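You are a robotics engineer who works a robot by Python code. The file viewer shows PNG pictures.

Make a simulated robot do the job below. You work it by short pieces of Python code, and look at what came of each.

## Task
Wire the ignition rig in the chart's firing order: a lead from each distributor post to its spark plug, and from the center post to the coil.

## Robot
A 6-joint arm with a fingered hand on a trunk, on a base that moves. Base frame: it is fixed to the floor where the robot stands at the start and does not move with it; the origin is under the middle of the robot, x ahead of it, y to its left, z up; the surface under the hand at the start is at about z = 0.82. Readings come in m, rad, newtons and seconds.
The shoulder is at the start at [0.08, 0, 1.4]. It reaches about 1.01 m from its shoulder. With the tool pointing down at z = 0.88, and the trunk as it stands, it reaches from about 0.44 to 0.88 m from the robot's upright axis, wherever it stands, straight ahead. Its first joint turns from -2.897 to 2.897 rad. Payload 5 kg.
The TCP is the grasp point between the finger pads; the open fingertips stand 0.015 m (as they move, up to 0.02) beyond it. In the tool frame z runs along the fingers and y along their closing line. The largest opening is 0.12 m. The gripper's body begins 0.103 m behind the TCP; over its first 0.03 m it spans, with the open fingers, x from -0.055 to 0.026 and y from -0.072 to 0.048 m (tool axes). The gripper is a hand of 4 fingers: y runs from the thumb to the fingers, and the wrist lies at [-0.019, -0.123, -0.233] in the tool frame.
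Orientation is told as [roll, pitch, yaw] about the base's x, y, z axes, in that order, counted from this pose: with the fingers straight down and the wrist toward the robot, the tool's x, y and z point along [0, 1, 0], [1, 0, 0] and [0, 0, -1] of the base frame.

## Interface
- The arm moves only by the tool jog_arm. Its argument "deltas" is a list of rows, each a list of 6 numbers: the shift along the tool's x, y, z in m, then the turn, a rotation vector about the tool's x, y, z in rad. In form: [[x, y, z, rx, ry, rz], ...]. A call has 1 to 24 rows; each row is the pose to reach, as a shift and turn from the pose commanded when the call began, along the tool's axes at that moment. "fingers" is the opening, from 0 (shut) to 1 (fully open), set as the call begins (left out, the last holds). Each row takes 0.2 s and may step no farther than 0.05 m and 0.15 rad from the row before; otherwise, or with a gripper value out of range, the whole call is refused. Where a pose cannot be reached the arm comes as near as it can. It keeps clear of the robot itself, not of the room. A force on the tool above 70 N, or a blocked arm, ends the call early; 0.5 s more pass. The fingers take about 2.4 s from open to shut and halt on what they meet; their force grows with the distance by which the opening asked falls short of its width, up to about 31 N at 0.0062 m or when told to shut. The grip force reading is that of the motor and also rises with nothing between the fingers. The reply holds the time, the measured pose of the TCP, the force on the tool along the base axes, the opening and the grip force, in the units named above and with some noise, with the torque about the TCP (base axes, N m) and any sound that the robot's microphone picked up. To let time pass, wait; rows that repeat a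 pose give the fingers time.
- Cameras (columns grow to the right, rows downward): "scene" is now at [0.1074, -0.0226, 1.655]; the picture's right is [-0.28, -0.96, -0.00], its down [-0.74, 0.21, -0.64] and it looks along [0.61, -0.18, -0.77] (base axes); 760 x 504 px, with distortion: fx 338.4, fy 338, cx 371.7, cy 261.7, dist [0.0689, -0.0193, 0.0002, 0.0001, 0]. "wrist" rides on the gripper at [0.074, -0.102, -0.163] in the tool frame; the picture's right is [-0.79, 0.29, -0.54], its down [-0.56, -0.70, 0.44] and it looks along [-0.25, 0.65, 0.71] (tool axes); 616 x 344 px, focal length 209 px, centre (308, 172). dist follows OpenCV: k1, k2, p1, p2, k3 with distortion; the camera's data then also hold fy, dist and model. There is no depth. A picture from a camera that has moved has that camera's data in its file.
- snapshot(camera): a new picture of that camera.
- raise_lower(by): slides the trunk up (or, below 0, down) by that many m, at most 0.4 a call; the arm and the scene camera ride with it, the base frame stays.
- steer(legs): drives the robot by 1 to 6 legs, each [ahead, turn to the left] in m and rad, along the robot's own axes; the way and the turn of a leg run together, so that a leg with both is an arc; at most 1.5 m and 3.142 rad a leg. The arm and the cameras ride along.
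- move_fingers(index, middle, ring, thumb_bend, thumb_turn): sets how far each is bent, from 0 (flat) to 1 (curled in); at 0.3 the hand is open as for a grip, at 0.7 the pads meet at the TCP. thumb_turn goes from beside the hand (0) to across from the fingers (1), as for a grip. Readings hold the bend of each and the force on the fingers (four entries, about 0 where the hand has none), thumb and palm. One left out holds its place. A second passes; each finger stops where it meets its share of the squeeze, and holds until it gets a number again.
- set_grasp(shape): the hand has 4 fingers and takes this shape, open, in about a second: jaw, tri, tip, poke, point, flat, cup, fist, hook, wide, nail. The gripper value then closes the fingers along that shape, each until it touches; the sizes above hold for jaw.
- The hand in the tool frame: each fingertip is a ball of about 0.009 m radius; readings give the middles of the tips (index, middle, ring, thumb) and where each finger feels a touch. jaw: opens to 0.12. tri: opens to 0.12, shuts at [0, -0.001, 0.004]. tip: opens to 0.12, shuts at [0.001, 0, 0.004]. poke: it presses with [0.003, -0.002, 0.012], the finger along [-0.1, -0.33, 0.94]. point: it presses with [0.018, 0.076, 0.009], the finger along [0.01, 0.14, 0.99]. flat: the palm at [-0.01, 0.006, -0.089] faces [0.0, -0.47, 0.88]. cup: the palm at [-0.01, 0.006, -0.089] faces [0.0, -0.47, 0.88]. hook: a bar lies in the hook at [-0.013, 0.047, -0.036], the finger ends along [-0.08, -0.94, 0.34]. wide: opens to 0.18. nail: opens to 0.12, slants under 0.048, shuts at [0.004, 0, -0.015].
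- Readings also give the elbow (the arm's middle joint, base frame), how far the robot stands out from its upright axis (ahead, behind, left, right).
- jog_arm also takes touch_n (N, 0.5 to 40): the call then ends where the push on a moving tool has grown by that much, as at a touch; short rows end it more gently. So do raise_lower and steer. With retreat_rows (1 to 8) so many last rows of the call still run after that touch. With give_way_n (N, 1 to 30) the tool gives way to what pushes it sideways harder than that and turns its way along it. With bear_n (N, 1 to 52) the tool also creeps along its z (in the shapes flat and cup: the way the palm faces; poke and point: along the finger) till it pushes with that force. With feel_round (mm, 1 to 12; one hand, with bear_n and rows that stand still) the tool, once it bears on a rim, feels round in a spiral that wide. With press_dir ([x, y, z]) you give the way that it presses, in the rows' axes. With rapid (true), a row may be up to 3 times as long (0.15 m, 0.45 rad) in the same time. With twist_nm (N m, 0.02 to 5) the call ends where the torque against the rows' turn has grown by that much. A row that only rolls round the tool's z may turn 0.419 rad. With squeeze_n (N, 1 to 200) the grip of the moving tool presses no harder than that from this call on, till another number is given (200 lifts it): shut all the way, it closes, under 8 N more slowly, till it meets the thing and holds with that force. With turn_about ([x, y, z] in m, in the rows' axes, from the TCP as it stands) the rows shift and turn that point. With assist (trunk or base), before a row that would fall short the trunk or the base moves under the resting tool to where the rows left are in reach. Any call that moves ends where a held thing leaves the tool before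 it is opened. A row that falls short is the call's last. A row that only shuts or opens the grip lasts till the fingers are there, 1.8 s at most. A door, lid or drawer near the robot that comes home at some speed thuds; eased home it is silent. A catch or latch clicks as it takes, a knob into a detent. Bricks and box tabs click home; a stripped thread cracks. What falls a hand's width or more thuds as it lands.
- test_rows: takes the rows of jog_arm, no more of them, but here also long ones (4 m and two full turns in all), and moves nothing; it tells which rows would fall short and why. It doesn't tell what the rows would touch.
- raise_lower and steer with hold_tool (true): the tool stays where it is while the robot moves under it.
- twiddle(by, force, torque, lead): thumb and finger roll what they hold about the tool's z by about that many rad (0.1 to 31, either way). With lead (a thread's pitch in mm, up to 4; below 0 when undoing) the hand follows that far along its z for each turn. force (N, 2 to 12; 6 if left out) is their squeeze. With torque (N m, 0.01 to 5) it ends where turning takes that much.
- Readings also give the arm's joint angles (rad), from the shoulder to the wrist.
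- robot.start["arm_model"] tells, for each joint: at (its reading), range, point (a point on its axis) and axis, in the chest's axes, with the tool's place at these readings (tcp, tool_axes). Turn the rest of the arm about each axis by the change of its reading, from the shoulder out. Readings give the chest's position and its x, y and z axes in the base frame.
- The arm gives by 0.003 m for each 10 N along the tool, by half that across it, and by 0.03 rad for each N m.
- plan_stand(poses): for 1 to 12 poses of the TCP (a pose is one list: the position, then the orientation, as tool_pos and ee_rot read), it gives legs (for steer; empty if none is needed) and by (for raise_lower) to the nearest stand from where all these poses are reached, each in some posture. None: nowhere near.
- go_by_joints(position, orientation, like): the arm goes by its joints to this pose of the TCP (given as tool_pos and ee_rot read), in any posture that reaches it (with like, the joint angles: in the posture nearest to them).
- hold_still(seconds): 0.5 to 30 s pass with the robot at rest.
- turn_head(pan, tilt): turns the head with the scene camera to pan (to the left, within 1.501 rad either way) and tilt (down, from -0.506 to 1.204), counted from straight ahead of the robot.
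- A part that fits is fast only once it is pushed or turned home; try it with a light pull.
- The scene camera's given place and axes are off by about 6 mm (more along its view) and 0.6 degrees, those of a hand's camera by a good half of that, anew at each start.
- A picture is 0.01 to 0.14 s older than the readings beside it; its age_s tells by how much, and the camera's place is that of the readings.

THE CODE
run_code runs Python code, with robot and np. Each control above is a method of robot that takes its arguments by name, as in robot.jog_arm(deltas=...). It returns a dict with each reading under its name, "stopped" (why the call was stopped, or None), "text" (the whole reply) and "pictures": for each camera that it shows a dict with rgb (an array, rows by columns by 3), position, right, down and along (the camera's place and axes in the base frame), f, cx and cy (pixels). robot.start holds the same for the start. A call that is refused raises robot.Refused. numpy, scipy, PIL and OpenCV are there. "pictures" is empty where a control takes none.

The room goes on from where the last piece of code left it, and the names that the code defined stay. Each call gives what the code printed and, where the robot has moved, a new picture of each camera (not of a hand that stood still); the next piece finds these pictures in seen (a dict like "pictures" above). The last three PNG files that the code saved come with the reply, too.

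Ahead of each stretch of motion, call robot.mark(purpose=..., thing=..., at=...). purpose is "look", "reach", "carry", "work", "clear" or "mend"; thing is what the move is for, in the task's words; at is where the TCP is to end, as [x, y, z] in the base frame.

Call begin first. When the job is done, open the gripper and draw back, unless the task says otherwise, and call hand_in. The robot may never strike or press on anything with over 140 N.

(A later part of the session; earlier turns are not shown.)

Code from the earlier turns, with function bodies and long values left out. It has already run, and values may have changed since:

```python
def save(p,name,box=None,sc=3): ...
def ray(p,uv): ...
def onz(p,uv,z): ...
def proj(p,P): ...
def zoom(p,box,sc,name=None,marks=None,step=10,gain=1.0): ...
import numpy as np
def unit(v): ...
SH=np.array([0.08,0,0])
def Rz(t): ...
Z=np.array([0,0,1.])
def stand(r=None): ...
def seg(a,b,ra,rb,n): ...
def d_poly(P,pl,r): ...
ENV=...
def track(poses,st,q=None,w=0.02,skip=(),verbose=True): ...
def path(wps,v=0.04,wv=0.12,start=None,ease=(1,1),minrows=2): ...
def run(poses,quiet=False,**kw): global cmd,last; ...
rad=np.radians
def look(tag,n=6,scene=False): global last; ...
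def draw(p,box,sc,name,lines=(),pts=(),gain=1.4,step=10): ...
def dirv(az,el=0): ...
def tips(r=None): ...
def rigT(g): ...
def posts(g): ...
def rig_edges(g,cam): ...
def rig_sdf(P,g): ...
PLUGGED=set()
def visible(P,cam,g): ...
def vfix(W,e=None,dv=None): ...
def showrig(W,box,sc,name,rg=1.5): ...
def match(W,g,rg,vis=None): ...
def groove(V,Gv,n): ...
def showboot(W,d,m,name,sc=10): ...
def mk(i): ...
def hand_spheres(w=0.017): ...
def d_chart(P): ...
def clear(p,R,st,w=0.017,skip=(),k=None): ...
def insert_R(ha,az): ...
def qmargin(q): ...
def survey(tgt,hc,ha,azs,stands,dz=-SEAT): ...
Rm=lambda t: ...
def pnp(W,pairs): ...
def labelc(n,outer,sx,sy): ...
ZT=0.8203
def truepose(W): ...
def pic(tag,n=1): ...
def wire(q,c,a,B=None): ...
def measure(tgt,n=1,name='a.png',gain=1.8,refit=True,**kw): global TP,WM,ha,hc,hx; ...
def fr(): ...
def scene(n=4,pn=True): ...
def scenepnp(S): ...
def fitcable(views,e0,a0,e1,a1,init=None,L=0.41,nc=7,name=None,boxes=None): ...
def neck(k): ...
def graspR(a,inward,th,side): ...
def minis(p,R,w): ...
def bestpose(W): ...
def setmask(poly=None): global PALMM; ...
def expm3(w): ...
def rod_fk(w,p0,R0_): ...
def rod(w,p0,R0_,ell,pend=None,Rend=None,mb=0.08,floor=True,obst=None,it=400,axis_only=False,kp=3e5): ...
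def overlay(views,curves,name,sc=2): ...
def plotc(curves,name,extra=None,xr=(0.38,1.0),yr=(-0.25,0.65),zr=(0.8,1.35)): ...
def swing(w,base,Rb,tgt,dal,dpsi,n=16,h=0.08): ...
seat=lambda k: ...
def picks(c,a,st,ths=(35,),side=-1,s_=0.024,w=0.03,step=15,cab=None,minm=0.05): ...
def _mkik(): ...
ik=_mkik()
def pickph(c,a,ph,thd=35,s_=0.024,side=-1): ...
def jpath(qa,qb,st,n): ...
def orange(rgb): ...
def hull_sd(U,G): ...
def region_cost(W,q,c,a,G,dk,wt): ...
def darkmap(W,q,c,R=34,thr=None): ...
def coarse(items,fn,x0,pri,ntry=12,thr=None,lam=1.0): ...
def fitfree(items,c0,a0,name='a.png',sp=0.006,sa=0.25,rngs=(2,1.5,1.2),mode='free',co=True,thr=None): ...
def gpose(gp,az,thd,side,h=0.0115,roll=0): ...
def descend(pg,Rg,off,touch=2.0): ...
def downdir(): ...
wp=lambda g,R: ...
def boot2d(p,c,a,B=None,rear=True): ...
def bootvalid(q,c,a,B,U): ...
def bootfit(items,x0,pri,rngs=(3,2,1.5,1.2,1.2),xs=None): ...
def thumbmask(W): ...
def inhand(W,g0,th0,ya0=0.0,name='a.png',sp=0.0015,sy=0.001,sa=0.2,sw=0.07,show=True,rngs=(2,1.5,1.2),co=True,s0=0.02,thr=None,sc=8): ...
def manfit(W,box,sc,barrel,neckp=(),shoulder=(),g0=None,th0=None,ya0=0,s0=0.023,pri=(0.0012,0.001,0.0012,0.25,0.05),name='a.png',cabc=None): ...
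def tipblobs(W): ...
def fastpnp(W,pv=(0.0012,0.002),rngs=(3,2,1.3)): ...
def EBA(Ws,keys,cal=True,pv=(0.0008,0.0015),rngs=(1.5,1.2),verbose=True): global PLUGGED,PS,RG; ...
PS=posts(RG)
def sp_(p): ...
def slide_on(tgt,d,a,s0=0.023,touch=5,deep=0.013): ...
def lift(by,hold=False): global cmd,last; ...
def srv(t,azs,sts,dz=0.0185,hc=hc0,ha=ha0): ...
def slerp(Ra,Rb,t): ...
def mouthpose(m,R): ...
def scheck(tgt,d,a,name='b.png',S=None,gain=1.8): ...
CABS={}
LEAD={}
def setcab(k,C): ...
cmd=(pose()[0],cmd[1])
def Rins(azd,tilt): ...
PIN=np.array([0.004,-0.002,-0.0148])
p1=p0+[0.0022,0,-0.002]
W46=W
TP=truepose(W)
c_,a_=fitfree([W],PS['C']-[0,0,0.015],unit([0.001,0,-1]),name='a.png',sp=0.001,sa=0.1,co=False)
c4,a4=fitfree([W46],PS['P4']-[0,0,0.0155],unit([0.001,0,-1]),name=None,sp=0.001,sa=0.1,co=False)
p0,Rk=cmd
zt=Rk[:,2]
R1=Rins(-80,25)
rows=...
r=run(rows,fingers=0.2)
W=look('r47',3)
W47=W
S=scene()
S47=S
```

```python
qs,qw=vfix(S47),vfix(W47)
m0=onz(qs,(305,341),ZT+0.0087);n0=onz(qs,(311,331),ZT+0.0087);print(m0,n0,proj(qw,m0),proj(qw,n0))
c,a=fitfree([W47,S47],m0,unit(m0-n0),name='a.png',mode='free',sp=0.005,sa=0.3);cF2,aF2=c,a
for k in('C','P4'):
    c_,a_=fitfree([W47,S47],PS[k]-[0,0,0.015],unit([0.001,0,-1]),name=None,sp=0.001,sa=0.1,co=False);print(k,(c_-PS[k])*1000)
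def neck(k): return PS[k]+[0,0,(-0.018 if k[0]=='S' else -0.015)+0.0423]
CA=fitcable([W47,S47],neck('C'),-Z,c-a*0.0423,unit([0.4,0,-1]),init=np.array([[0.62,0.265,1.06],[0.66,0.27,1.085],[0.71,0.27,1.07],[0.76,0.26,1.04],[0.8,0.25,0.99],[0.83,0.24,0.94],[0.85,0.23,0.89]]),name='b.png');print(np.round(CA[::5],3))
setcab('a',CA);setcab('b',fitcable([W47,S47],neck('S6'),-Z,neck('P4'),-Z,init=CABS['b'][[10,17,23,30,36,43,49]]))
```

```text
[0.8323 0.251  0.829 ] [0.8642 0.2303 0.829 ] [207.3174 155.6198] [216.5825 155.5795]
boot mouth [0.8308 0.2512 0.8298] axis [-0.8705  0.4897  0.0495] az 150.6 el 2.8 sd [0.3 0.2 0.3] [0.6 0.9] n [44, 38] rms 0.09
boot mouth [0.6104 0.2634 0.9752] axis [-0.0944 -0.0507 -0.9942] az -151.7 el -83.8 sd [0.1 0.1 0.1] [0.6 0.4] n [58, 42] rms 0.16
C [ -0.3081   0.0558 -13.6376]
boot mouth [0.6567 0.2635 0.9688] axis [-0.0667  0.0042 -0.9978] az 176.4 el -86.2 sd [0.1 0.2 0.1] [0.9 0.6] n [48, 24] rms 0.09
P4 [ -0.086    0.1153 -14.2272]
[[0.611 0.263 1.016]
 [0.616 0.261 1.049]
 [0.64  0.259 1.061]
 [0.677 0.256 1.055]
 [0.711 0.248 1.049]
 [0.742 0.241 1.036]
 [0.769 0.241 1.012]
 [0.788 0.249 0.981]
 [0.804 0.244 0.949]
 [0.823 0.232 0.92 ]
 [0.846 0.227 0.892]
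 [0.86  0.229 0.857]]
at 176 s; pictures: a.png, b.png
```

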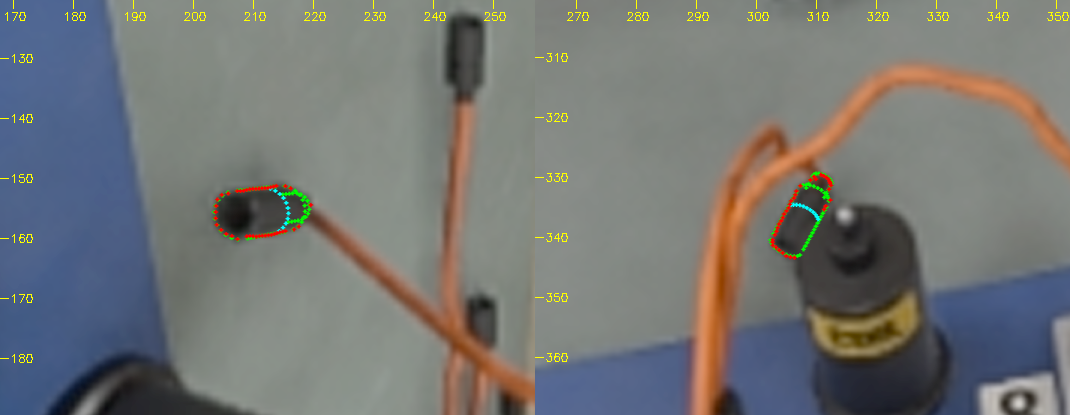

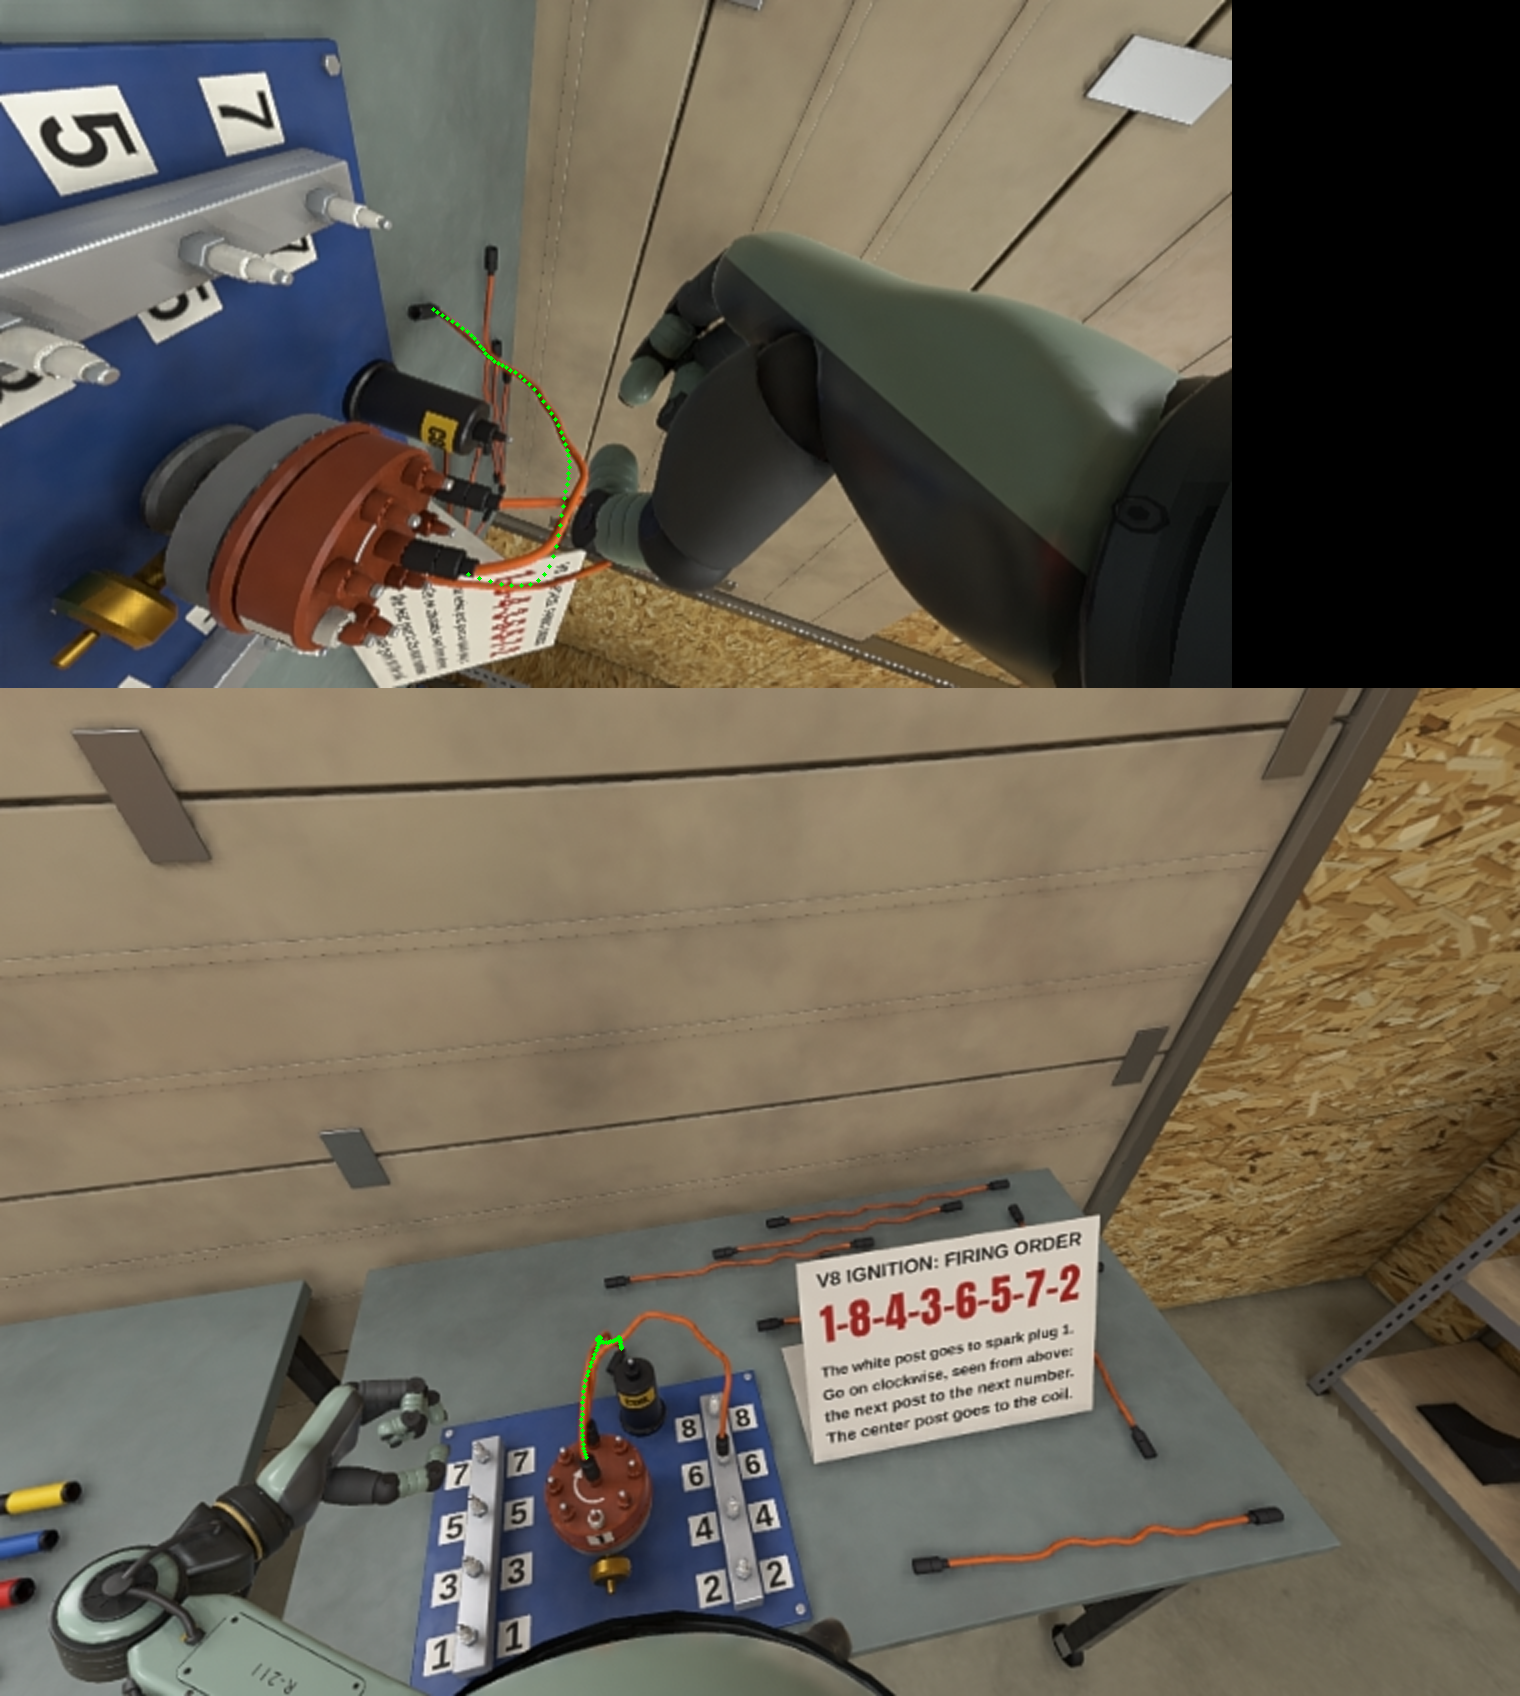

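```python
qs,qw=vfix(S47),vfix(W47)
zoom(W47,(195,135,305,300),6,'a.png',gain=1.4,marks=proj(qw,CA[::3]));zoom(S47,(285,310,325,350),20,'b.png',gain=1.4,marks=proj(qs,CA[::3]))
c,a=LEAD['G'];gp=c-a*0.026
PLUGGED.add('coil')
CAp=fitcable([],neck('C'),-Z,neck('coil'),-Z) if False else None
tt=np.linspace(0,1,60)[:,None];CAp=neck('C')+(neck('coil')-neck('C'))*(0.5-0.5*np.cos(np.pi*tt))+Z*0.155*np.sin(np.pi*tt)**0.7
setcab('a',CAp)
for x in(0.24,0.28,0.32,0.35):
  for z in(1.5,1.555):
    st=(x,0.17,0,z);o=[]
    for th in(20,0):
        pg,Rg=gpose(gp,rad(91),th,-1,h=0.0105);k=ik(pg,Rg,st,False)
        o.append(('%.2f'%qmargin(k[0][0]) if k else '-',[y[:2] for y in clear(pg,Rg,st,0.028) if y[1][:3]=='cab'][0]))
    m=[]
    for P_,az,tl in(([0.86,0.229,0.856],-110,40),(PS['coil']+[0,0,0.076],-100,35),(PS['coil']+[0,0,0.022],-100,20),(PS['S5']+[0,0,0.01],-65,15)):
        R=Rins(az,tl);k=ik(np.array(P_)-R@PIN,R,st,False);m.append('%.2f'%qmargin(k[0][0]) if k else '-')
    print(st,o,m)
PLUGGED.discard('coil');setcab('a',CA)
```

```text
(0.24, 0.17, 0, 1.5) [('0.55', (-0.0555, 'cab_b')), ('0.72', (-0.0464, 'cab_b'))] ['0.57', '0.24', '0.28', '0.33']
(0.24, 0.17, 0, 1.555) [('-', (0.103, 'cab_a')), ('-', (0.0796, 'cab_a'))] ['-', '0.31', '0.32', '0.38']
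(0.28, 0.17, 0, 1.5) [('0.70', (-0.0475, 'cab_b')), ('0.67', (-0.0402, 'cab_a'))] ['0.49', '0.18', '0.22', '0.24']
(0.28, 0.17, 0, 1.555) [('0.42', (-0.0275, 'cab_b')), ('0.66', (-0.044, 'cab_b'))] ['0.56', '0.25', '0.26', '0.29']
(0.32, 0.17, 0, 1.5) [('0.57', (-0.0375, 'cab_b')), ('0.55', (-0.0393, 'cab_a'))] ['0.43', '0.12', '0.15', '0.14']
(0.32, 0.17, 0, 1.555) [('0.65', (-0.0547, 'cab_b')), ('0.60', (-0.0508, 'cab_b'))] ['0.54', '0.18', '0.19', '0.20']
(0.35, 0.17, 0, 1.5) [('0.48', (-0.0323, 'cab_b')), ('0.47', (-0.0385, 'cab_a'))] ['0.39', '0.07', '0.09', '0.07']
(0.35, 0.17, 0, 1.555) [('0.54', (-0.0573, 'cab_b')), ('0.51', (-0.0445, 'cab_b'))] ['0.49', '0.13', '0.13', '0.13']
at 176 s; pictures: a.png, b.png
```

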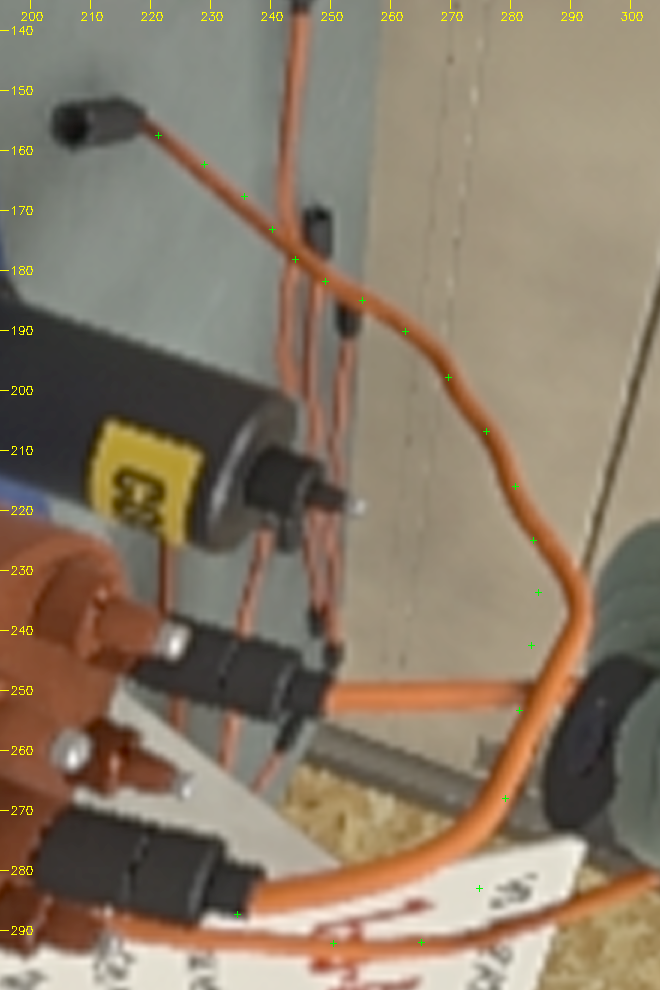

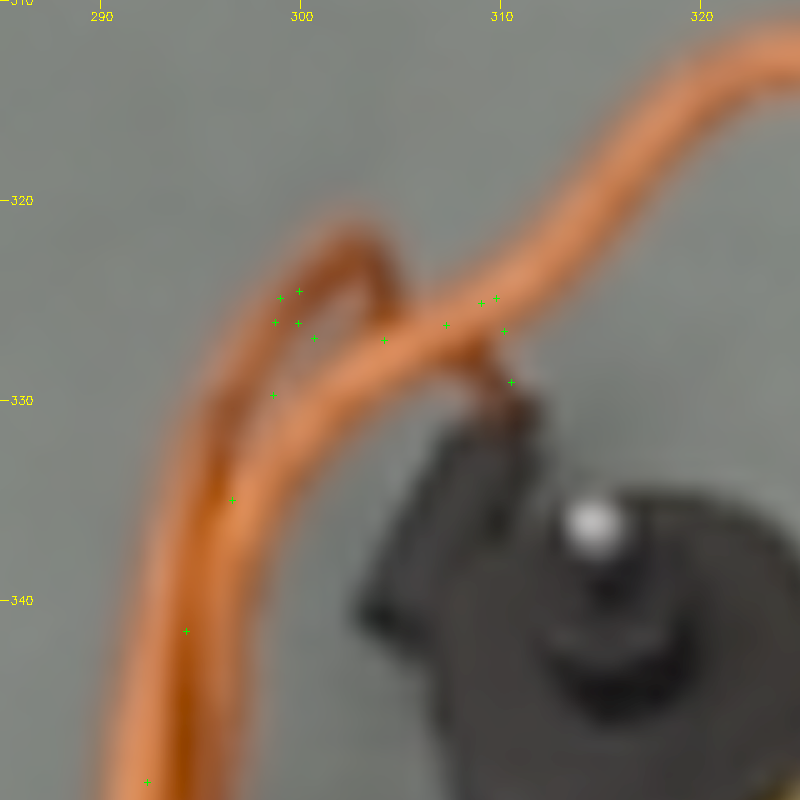

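```python
setcab('a',CAp)
BO={'G_l':(LEAD['G'][0],91,-1),'H_l':(LEAD['H'][0],93,-1),'I_l':(LEAD['I'][0],90,-1),'E_l':(LEAD['E'][0],90,-1),'D_l':(np.array([0.985,-0.13,0.829]),80,-1),
    'G_r':(np.array([1.0,-0.24,0.829]),-90,1),'H_r':(np.array([1.06,-0.435,0.829]),-88,1),'I_r':(np.array([1.105,-0.545,0.829]),-88,1),'E_r':(np.array([0.86,-0.475,0.829]),-90,1),'D_r':(np.array([0.88,-0.60,0.829]),-103,1)}
def fastclear(p,R,st,k,names=('chart','cab_a','cab_b','door','foot')):
    S_,N=hand_spheres(0.028);P=p+S_[:,:3]@R.T;_,_,el,wr=k[0];sh=Rz(st[2])@SH+[st[0],st[1],st[3]]
    A=np.array(seg(wr,el,0.052,0.062,8)+seg(el,sh,0.062,0.07,4));P=np.r_[P,A[:,:3]];rr=np.r_[S_[:,3],A[:,3]]
    return min((float((ENV[n](P)-rr).min()),n) for n in names)
for nm,(c,azd,sd) in BO.items():
    gp=c-dirv(rad(azd))*0.026;print(nm)
    for y in(0.2,0.1,0,-0.1,-0.2):
        o=[]
        for th in(20,0,-20,-35):
            pg,Rg=gpose(gp,rad(azd),th,sd,h=0.0105);best=None
            for x in np.arange(0.1,0.361,0.02):
                for z in(1.45,1.5,1.555):
                    st=(x,y,0,z);k=ik(pg,Rg,st,False)
                    if not k or k[0][0][3]<0.42: continue
                    cl=fastclear(pg,Rg,st,k)
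                    if best is None or cl[0]>best[0][0]: best=(cl,x,z)
            o.append('th%d: %+.3f %-5s x%.2f z%.2f'%(th,best[0][0],best[0][1],best[1],best[2]) if best else 'th%d: -'%th+' '*24)
        print('  y%+.1f'%y,' | '.join(o))
setcab('a',CA)
```

```text
G_l
  y+0.2 th20: -0.003 cab_b x0.36 z1.45 | th0: -0.037 cab_a x0.26 z1.55 | th-20: -0.037 cab_b x0.36 z1.55 | th-35: -0.022 cab_a x0.30 z1.55
  y+0.1 th20: -0.019 cab_b x0.28 z1.55 | th0: -0.017 cab_a x0.36 z1.45 | th-20: -0.038 cab_a x0.24 z1.45 | th-35: -0.030 cab_b x0.36 z1.45
  y+0.0 th20: +0.000 cab_b x0.30 z1.55 | th0: -0.020 cab_b x0.30 z1.55 | th-20: -0.026 cab_a x0.34 z1.55 | th-35: -0.041 cab_a x0.32 z1.45
  y-0.1 th20: +0.028 cab_b x0.34 z1.55 | th0: +0.001 cab_b x0.36 z1.55 | th-20: -0.027 cab_b x0.36 z1.50 | th-35: -                        
  y-0.2 th20: +0.008 chart x0.34 z1.50 | th0: +0.005 cab_b x0.32 z1.45 | th-20: -                         | th-35: -                        
H_l
  y+0.2 th20: -0.030 chart x0.36 z1.45 | th0: +0.019 chart x0.32 z1.55 | th-20: +0.002 cab_b x0.30 z1.55 | th-35: -0.002 cab_a x0.36 z1.45
  y+0.1 th20: -0.024 chart x0.34 z1.55 | th0: +0.003 chart x0.30 z1.55 | th-20: +0.008 cab_b x0.30 z1.55 | th-35: -0.022 cab_b x0.32 z1.55
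  y+0.0 th20: -0.030 chart x0.32 z1.55 | th0: -0.018 chart x0.30 z1.55 | th-20: +0.029 chart x0.30 z1.55 | th-35: +0.010 cab_b x0.32 z1.55
  y-0.1 th20: -0.033 chart x0.32 z1.55 | th0: -0.017 chart x0.30 z1.55 | th-20: +0.012 chart x0.32 z1.55 | th-35: +0.036 cab_b x0.36 z1.55
  y-0.2 th20: -0.034 chart x0.34 z1.55 | th0: -0.006 chart x0.32 z1.55 | th-20: +0.004 chart x0.36 z1.55 | th-35: +0.005 chart x0.36 z1.50
I_l
  y+0.2 th20: -                         | th0: -0.017 chart x0.34 z1.45 | th-20: +0.022 door  x0.34 z1.50 | th-35: +0.007 cab_b x0.34 z1.50
  y+0.1 th20: -0.029 chart x0.34 z1.45 | th0: -0.014 chart x0.34 z1.50 | th-20: +0.018 chart x0.36 z1.55 | th-35: +0.019 chart x0.32 z1.50
  y+0.0 th20: -0.018 chart x0.34 z1.50 | th0: +0.004 chart x0.36 z1.55 | th-20: +0.017 chart x0.34 z1.55 | th-35: +0.017 chart x0.36 z1.55
  y-0.1 th20: +0.008 chart x0.36 z1.55 | th0: +0.012 chart x0.34 z1.55 | th-20: +0.000 chart x0.36 z1.55 | th-35: -0.030 chart x0.34 z1.50
  y-0.2 th20: +0.002 chart x0.36 z1.55 | th0: +0.003 chart x0.36 z1.55 | th-20: -0.002 chart x0.32 z1.50 | th-35: -0.013 chart x0.36 z1.50
E_l
  y+0.2 th20: -0.054 chart x0.20 z1.45 | th0: -0.044 chart x0.20 z1.45 | th-20: -0.005 cab_b x0.10 z1.50 | th-35: -0.028 cab_b x0.36 z1.45
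  y+0.1 th20: -0.054 chart x0.20 z1.45 | th0: -0.044 chart x0.20 z1.45 | th-20: -0.002 foot  x0.10 z1.50 | th-35: -0.035 cab_b x0.32 z1.45
  y+0.0 th20: -0.054 chart x0.20 z1.45 | th0: -0.044 chart x0.20 z1.45 | th-20: -0.002 foot  x0.10 z1.45 | th-35: -0.029 cab_b x0.36 z1.45
  y-0.1 th20: -0.054 chart x0.20 z1.45 | th0: -0.044 chart x0.20 z1.45 | th-20: -0.002 foot  x0.10 z1.45 | th-35: -0.017 cab_b x0.36 z1.45
  y-0.2 th20: -0.054 chart x0.20 z1.45 | th0: -0.044 chart x0.20 z1.45 | th-20: -0.002 foot  x0.10 z1.45 | th-35: -0.008 cab_b x0.36 z1.45
D_l
  y+0.2 th20: -0.046 chart x0.36 z1.45 | th0: -0.046 chart x0.36 z1.45 | th-20: -0.037 chart x0.36 z1.45 | th-35: -0.015 chart x0.34 z1.50
  y+0.1 th20: -0.049 chart x0.36 z1.45 | th0: -0.041 chart x0.30 z1.55 | th-20: -0.037 chart x0.28 z1.55 | th-35: -0.024 chart x0.36 z1.45
  y+0.0 th20: -0.053 chart x0.20 z1.45 | th0: -0.044 chart x0.26 z1.55 | th-20: -0.042 chart x0.26 z1.55 | th-35: -0.037 chart x0.24 z1.45
  y-0.1 th20: -0.049 chart x0.22 z1.50 | th0: -0.044 chart x0.24 z1.55 | th-20: -0.046 chart x0.26 z1.55 | th-35: -0.037 chart x0.32 z1.50
  y-0.2 th20: -0.047 chart x0.28 z1.55 | th0: -0.044 chart x0.24 z1.55 | th-20: -0.037 chart x0.26 z1.55 | th-35: -0.037 chart x0.26 z1.50
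G_r
  y+0.2 th20: -0.035 chart x0.34 z1.50 | th0: -0.044 chart x0.36 z1.45 | th-20: -                         | th-35: -                        
  y+0.1 th20: -0.033 chart x0.34 z1.55 | th0: -0.033 chart x0.32 z1.50 | th-20: -0.051 chart x0.34 z1.45 | th-35: -                        
  y+0.0 th20: -0.031 chart x0.28 z1.55 | th0: -0.033 chart x0.32 z1.55 | th-20: -0.046 chart x0.32 z1.50 | th-35: -0.051 chart x0.36 z1.45
  y-0.1 th20: -0.034 chart x0.26 z1.55 | th0: -0.036 chart x0.28 z1.55 | th-20: -0.035 chart x0.32 z1.55 | th-35: -0.056 chart x0.36 z1.45
  y-0.2 th20: -0.036 chart x0.26 z1.55 | th0: -0.036 chart x0.26 z1.55 | th-20: -0.038 chart x0.26 z1.45 | th-35: -0.049 chart x0.24 z1.45
H_r
  y+0.2 th20: -                         | th0: -                         | th-20: -                         | th-35: -                        
  y+0.1 th20: -                         | th0: -                         | th-20: -                         | th-35: -                        
  y+0.0 th20: -0.032 chart x0.36 z1.45 | th0: -                         | th-20: -                         | th-35: -                        
  y-0.1 th20: -0.019 chart x0.34 z1.50 | th0: -0.029 chart x0.34 z1.45 | th-20: -                         | th-35: -                        
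  y-0.2 th20: -0.001 chart x0.34 z1.55 | th0: -0.011 chart x0.32 z1.50 | th-20: -0.040 chart x0.34 z1.45 | th-35: -                        
I_r
  y+0.2 th20: -                         | th0: -                         | th-20: -                         | th-35: -                        
  y+0.1 th20: -                         | th0: -                         | th-20: -                         | th-35: -                        
  y+0.0 th20: -                         | th0: -                         | th-20: -                         | th-35: -                        
  y-0.1 th20: -                         | th0: -                         | th-20: -                         | th-35: -                        
  y-0.2 th20: -0.006 chart x0.34 z1.45 | th0: -                         | th-20: -                         | th-35: -                        
E_r
  y+0.2 th20: -                         | th0: -                         | th-20: -                         | th-35: -                        
  y+0.1 th20: -0.043 chart x0.28 z1.45 | th0: -                         | th-20: -                         | th-35: -                        
  y+0.0 th20: -0.043 chart x0.18 z1.45 | th0: -0.022 chart x0.26 z1.45 | th-20: -                         | th-35: -                        
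  y-0.1 th20: -0.043 chart x0.12 z1.45 | th0: -0.022 chart x0.16 z1.45 | th-20: -0.014 chart x0.24 z1.45 | th-35: +0.001 foot  x0.34 z1.45
  y-0.2 th20: -0.043 chart x0.10 z1.45 | th0: -0.022 chart x0.10 z1.45 | th-20: -0.014 chart x0.16 z1.45 | th-35: +0.001 foot  x0.22 z1.45
D_r
  y+0.2 th20: -                         | th0: -                         | th-20: -                         | th-35: -                        
  y+0.1 th20: -                         | th0: -                         | th-20: -                         | th-35: -                        
  y+0.0 th20: -0.035 chart x0.32 z1.45 | th0: -                         | th-20: -                         | th-35: -                        
  y-0.1 th20: -0.026 chart x0.22 z1.45 | th0: +0.029 chart x0.32 z1.50 | th-20: -                         | th-35: -                        
  y-0.2 th20: -0.019 chart x0.16 z1.45 | th0: +0.043 chart x0.18 z1.45 | th-20: +0.076 chart x0.24 z1.45 | th-35: +0.101 chart x0.32 z1.45
at 176 s; pictures: none, as the robot has not moved
```

```python
sc_=np.array([[311,330.7],[309,328],[305,326],[303,321.8],[299.5,325],[296.3,331],[293.5,340]],float)
for u in [(219,155.5),(224,160),(229,164.3),(234,168.7),(240,174),(248,180.5),(256,185.5),(267,194)]:
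    r_=ray(qw,u)[0];Ls=np.linspace(0.3,0.6,1200);P=qw['position']+Ls[:,None]*r_;U=proj(qs,P)
    dd=d_poly(np.c_[U,np.zeros(len(U))],np.c_[sc_,np.zeros(len(sc_))],0);i=dd.argmin();print(u,np.round(P[i],4),np.round(U[i],1),round(dd[i],1))
print(cF2-aF2*0.0423)
CA[-10:]=np.linspace(CA[-11],cF2-aF2*0.0423,11)[1:];setcab('a',CA)
for az in(-85,-90,-95,-100):
  for tl in(35,45):
    R=Rins(az,tl);p=np.array([0.857,0.232,0.855])-R@PIN;o=[]
    for z in(1.5,1.46,1.43):
        k=ik(p,R,(0.14,0.17,0,z),False);o.append('%.2f'%qmargin(k[0][0]) if k else '-')
    print(az,tl,o,clear(p,R,(0.14,0.17,0,1.43),0.03)[:4])
```

```text
(219, 155.5) [0.8657 0.2317 0.8343] [310.3 329.8] 0.0
(224, 160) [0.8567 0.2315 0.8524] [309.8 329.1] 0.0
(229, 164.3) [0.8036 0.2746 0.8971] [293.9 338.9] 0.0
(234, 168.7) [0.8395 0.2323 0.8869] [308.4 327.7] 0.0
(240, 174) [0.7949 0.2677 0.925 ] [294.8 335.9] 0.0
(248, 180.5) [0.7904 0.2625 0.9441] [295.6 333.3] 0.0
(256, 185.5) [0.8087 0.2368 0.9536] [304.1 324.2] 0.0
(267, 194) [0.7969 0.2364 0.9831] [302.9 321.8] 0.1
[0.8677 0.2305 0.8277]
-85 35 ['0.50', '0.76', '0.73'] [(0.0031, 'rig', 'fore'), (0.0038, 'cab_a', 'curl'), (0.0268, 'board', 'thumb'), (0.0272, 'table', 'index')]
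-85 45 ['0.75', '0.70', '0.69'] [(-0.0076, 'cab_a', 'fore'), (-0.0007, 'rig', 'fore'), (0.0112, 'cab_b', 'fore'), (0.028, 'board', 'thumb')]
-90 35 ['-', '0.67', '0.79'] [(0.0041, 'cab_a', 'curl'), (0.0064, 'rig', 'cam'), (0.0271, 'board', 'thumb'), (0.0272, 'table', 'index')]
-90 45 ['0.66', '0.75', '0.73'] [(-0.0024, 'cab_a', 'fore'), (0.006, 'rig', 'fore'), (0.0175, 'cab_b', 'fore'), (0.028, 'table', 'index')]
-95 35 ['-', '0.49', '0.72'] [(0.0043, 'cab_a', 'curl'), (0.0114, 'rig', 'cam'), (0.0272, 'table', 'index'), (0.0275, 'board', 'thumb')]
-95 45 ['0.51', '0.79', '0.78'] [(0.0019, 'cab_a', 'curl'), (0.0158, 'rig', 'fore'), (0.0252, 'cab_b', 'fore'), (0.028, 'table', 'index')]
-100 35 ['-', '-', '0.55'] [(0.0044, 'cab_a', 'curl'), (0.0225, 'rig', 'cam'), (0.0272, 'table', 'index'), (0.0281, 'board', 'thumb')]
-100 45 ['-', '0.67', '0.72'] [(0.0019, 'cab_a', 'curl'), (0.0234, 'rig', 'fore'), (0.027, 'cab_b', 'fore'), (0.028, 'table', 'index')]
at 176 s; pictures: none, as the robot has not moved
```

```python
PIN=np.array([0.004,-0.002,-0.0155])
gp=np.array([0.8555,0.2315,0.855]);Rg=Rins(-95,43);pg=gp-Rg@PIN-np.array([0.001,0.001,-0.001]);zt=Rg[:,2]
rows=path([([0.76,0.39,1.02],Rins(-88,36)),(pg-zt*0.07+[-0.01,0.01,0.0],Rins(-94,43)),(pg-zt*0.02,Rg),(pg,Rg)],v=0.036)
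tr=track(rows,stand(),w=0.03)
if tr and tr['margin']>0.1:
    robot.mark(purpose="reach",thing="free end of the centre-post lead",at=list(map(float,pg)))
    r=run(rows,fingers=0.24);fr();print(tips(),stand())
    W=look('c48',3);W48=W;TP,n=bestpose(W);print(n,(TP[0]-cmd[0])*1000,TP[0]+TP[1]@PIN)
    q=vfix(W);draw(W,(260,165,360,265),9,'a.png',lines=[(proj(q,CA[-14:]),(0,255,0))]+[(L,(0,255,255)) for L in wire(q,cF2,aF2)],pts=[(proj(q,TP[0]+TP[1]@PIN),(255,0,0))],gain=1.6)
```

```text
rows 14 joint margin 0.30 (2, 5) max dq 0.13 end q [-0.39  0.63  0.    0.52 -1.11 -1.09  0.71] 
 clear [(-0.0006, 'cab_a', 'curl', 13), (0.0209, 'rig', 'cam', 13), (0.0277, 'board', 'thumb', 13), (0.0284, 'table', 'index', 13), (0.038, 'cab_b', 'fore', 13), (0.1124, 'table2', 'cam', 5)]
t 178.9 stop None pos [0.8565 0.2171 0.8497] err [1.2 0.8 1.3] [ 0.007 -0.012  0.003] F [-1.1, 0.3, -0.9] w 0.0277 gf 0.1
   {"joints allow a turn about the tool's z of": [0.0, -1.222]}
  fingers [0.0, 0.1, 0.0, 0.0, 0.0, 0.0] [0.0036, 0.0226, -0.0152] [0.0031, -0.024, -0.0164] None
[[0.8801 0.2287 0.8578]
 [0.8337 0.2331 0.8585]] (0.1404, 0.1708, np.float64(-0.0049999583339583225), 1.4991)
0 [0.7708 0.3006 2.2507] [0.8551 0.2307 0.8583]
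at 179 s; pictures: scene, wrist, a.png
```

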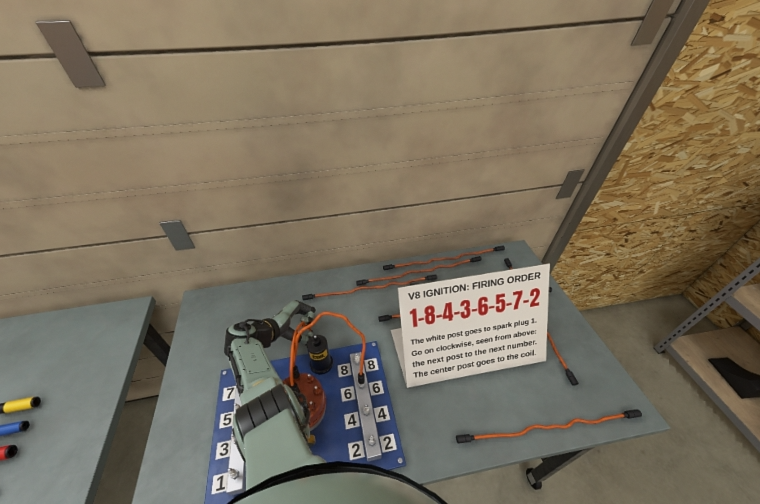

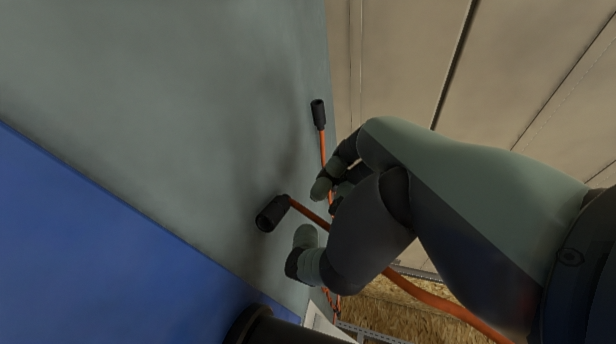

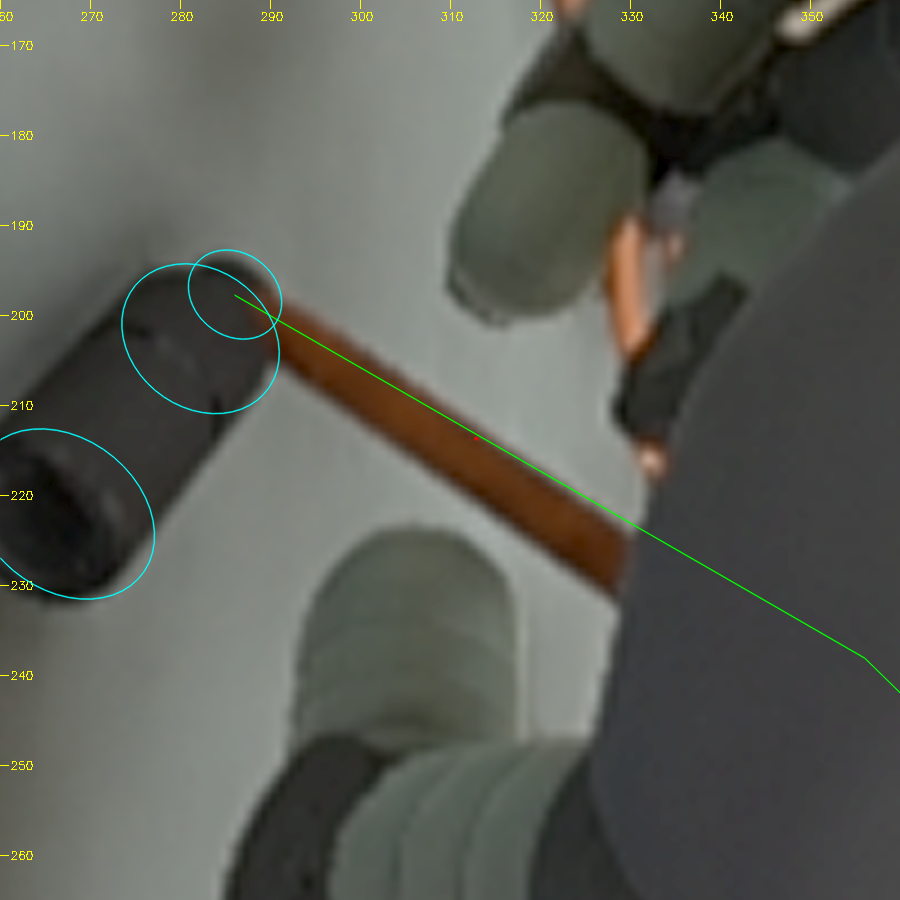

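```python
p0,Rk=cmd
r=run([(p0+[0,0.0005,-0.003],Rk)]*4,fingers=0,squeeze_n=14);fr()
W=look('c49',2);zoom(W,(250,165,360,255),9,'a.png',gain=1.6)
```

```text
t 180.1 stop None pos [0.8569 0.2154 0.8486] err [ 1.6 -1.4  3.2] [ 0.007 -0.014  0.003] F [0.2, -1.1, 0.3] w 0.0046 gf 0.0
   {'mean force': [0.02, -0.05, -0.11], "joints allow a turn about the tool's z of": [0.0, -1.222]}
  fingers [0.0, 0.1, 0.0, 0.1, 0.1, 0.0] [0.0048, 0.0093, -0.0132] [0.0033, -0.0159, -0.016] None
at 180 s; pictures: scene, wrist, a.png
```

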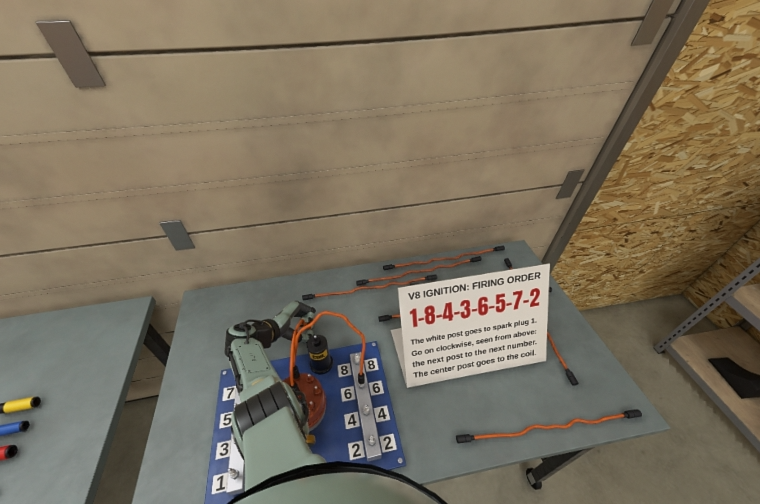

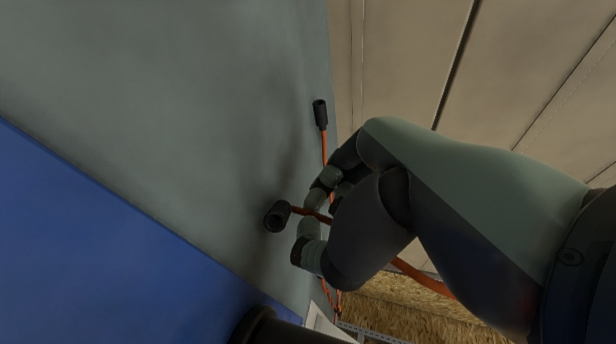

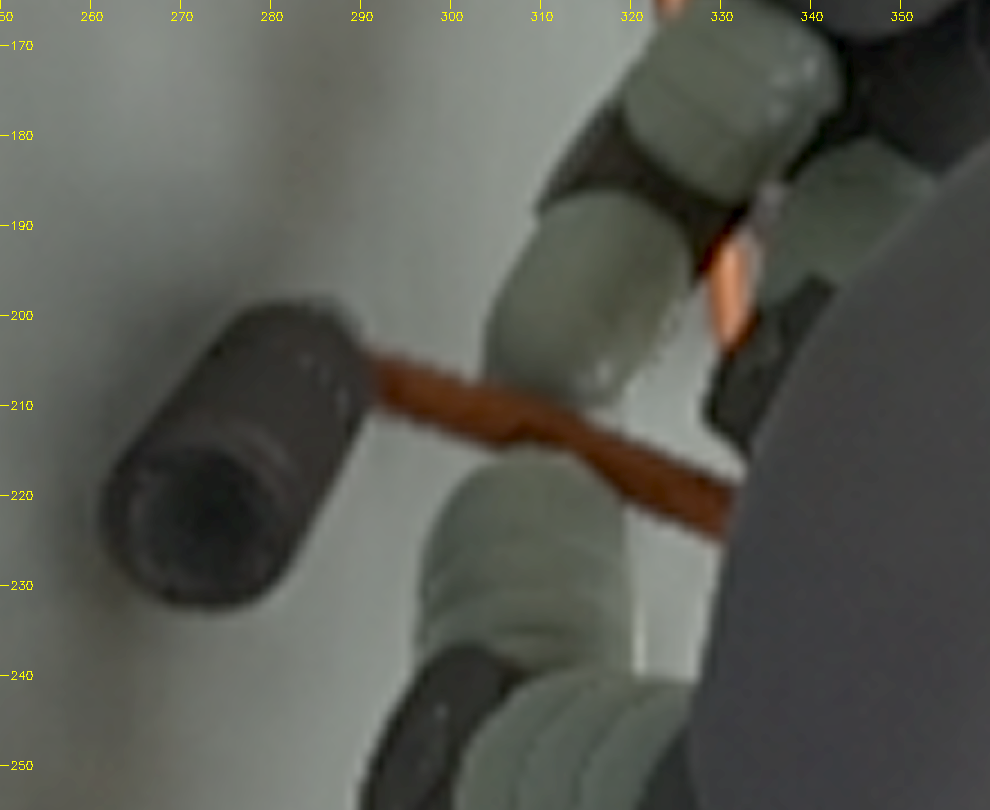

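```python
r=run([cmd]*3);fr()
W=look('c50',3);zoom(W,(250,165,360,255),9,'a.png',gain=1.6)
```

```text
t 181.5 stop None pos [0.8569 0.2154 0.8486] err [ 1.6 -1.4  3.2] [ 0.007 -0.014  0.003] F [0.2, 0.3, 1.1] w 0.0016 gf 12.8
   {'mean force': [0.1, 0.05, 0.11], "joints allow a turn about the tool's z of": [0.0, -1.222]}
  fingers [0.1, 0.0, 0.1, 0.0, 0.0, 0.0] [0.0059, 0.0076, -0.0139] [0.0031, -0.0142, -0.0167] None
at 182 s; pictures: scene, wrist, a.png
```

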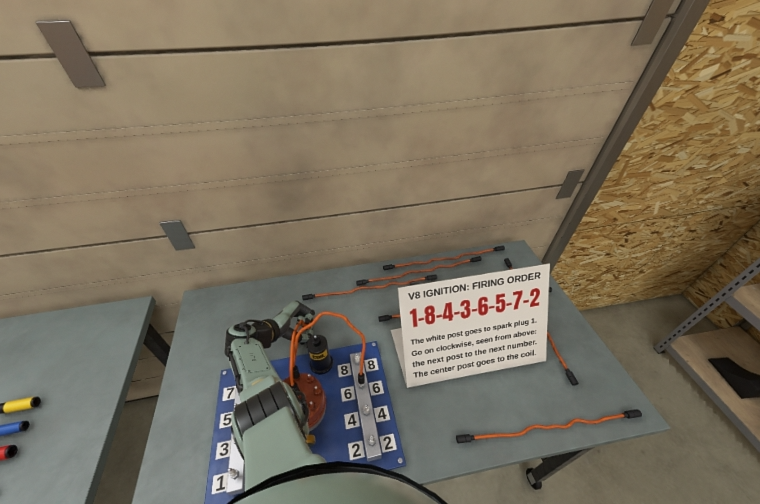

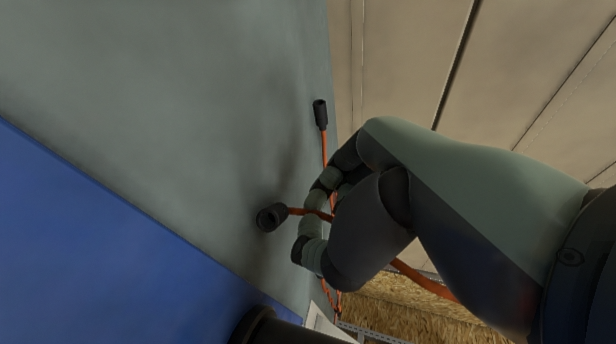

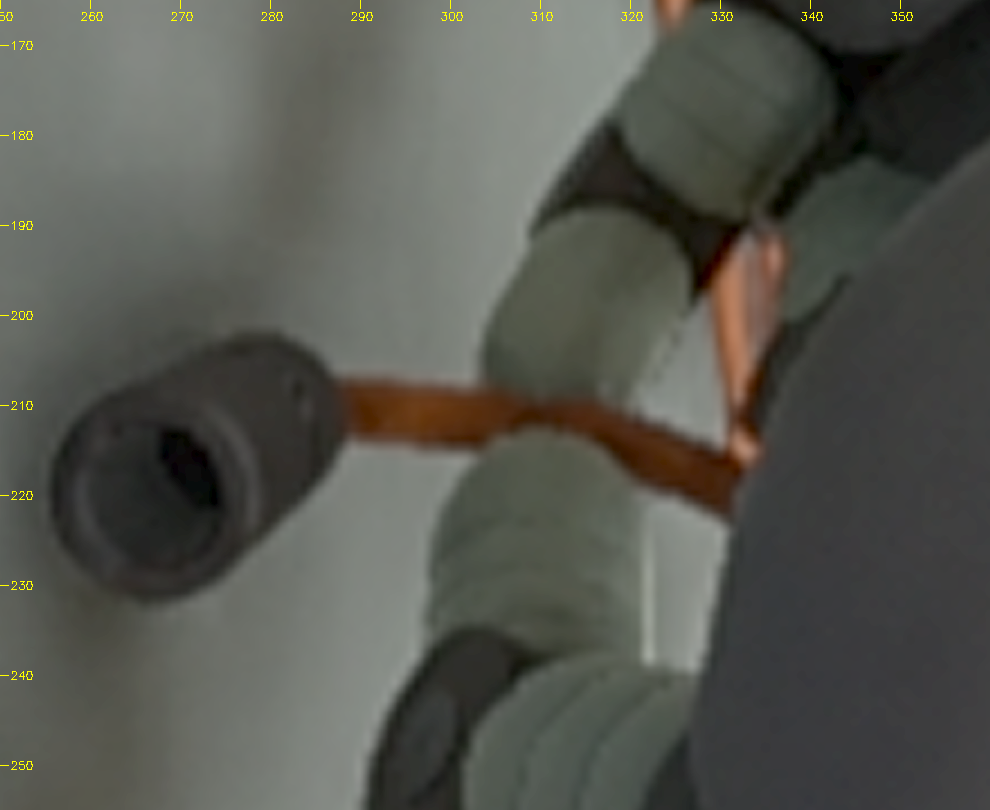

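```python
p0,Rk=cmd
robot.mark(purpose="carry",thing="free end of the centre-post lead to the coil",at=[0.749,0.195,1.05])
r=run(path([(p0+[-0.004,0.008,0.07],Rins(-97,38))],v=0.02));fr()
W=look('c51',1);zoom(W,(200,145,360,265),6,'a.png',gain=1.6)
W=look('c51',1);zoom(W,(200,145,360,265),6,'b.png',gain=1.6)
```

```text
t 183.2 stop None pos [0.8519 0.2263 0.9174] err [0.6 1.5 2. ] [ 0.004 -0.013  0.   ] F [0.8, 0.3, -0.2] w 0.0013 gf 13.9
   {"joints allow a turn about the tool's z of": [0.349, -1.396]}
  fingers [0.0, 0.0, 0.0, 0.0, 0.0, 0.0] [0.0059, 0.0076, -0.0139] [0.0031, -0.0142, -0.0167] None
at 184 s; pictures: scene, wrist, a.png, b.png
```

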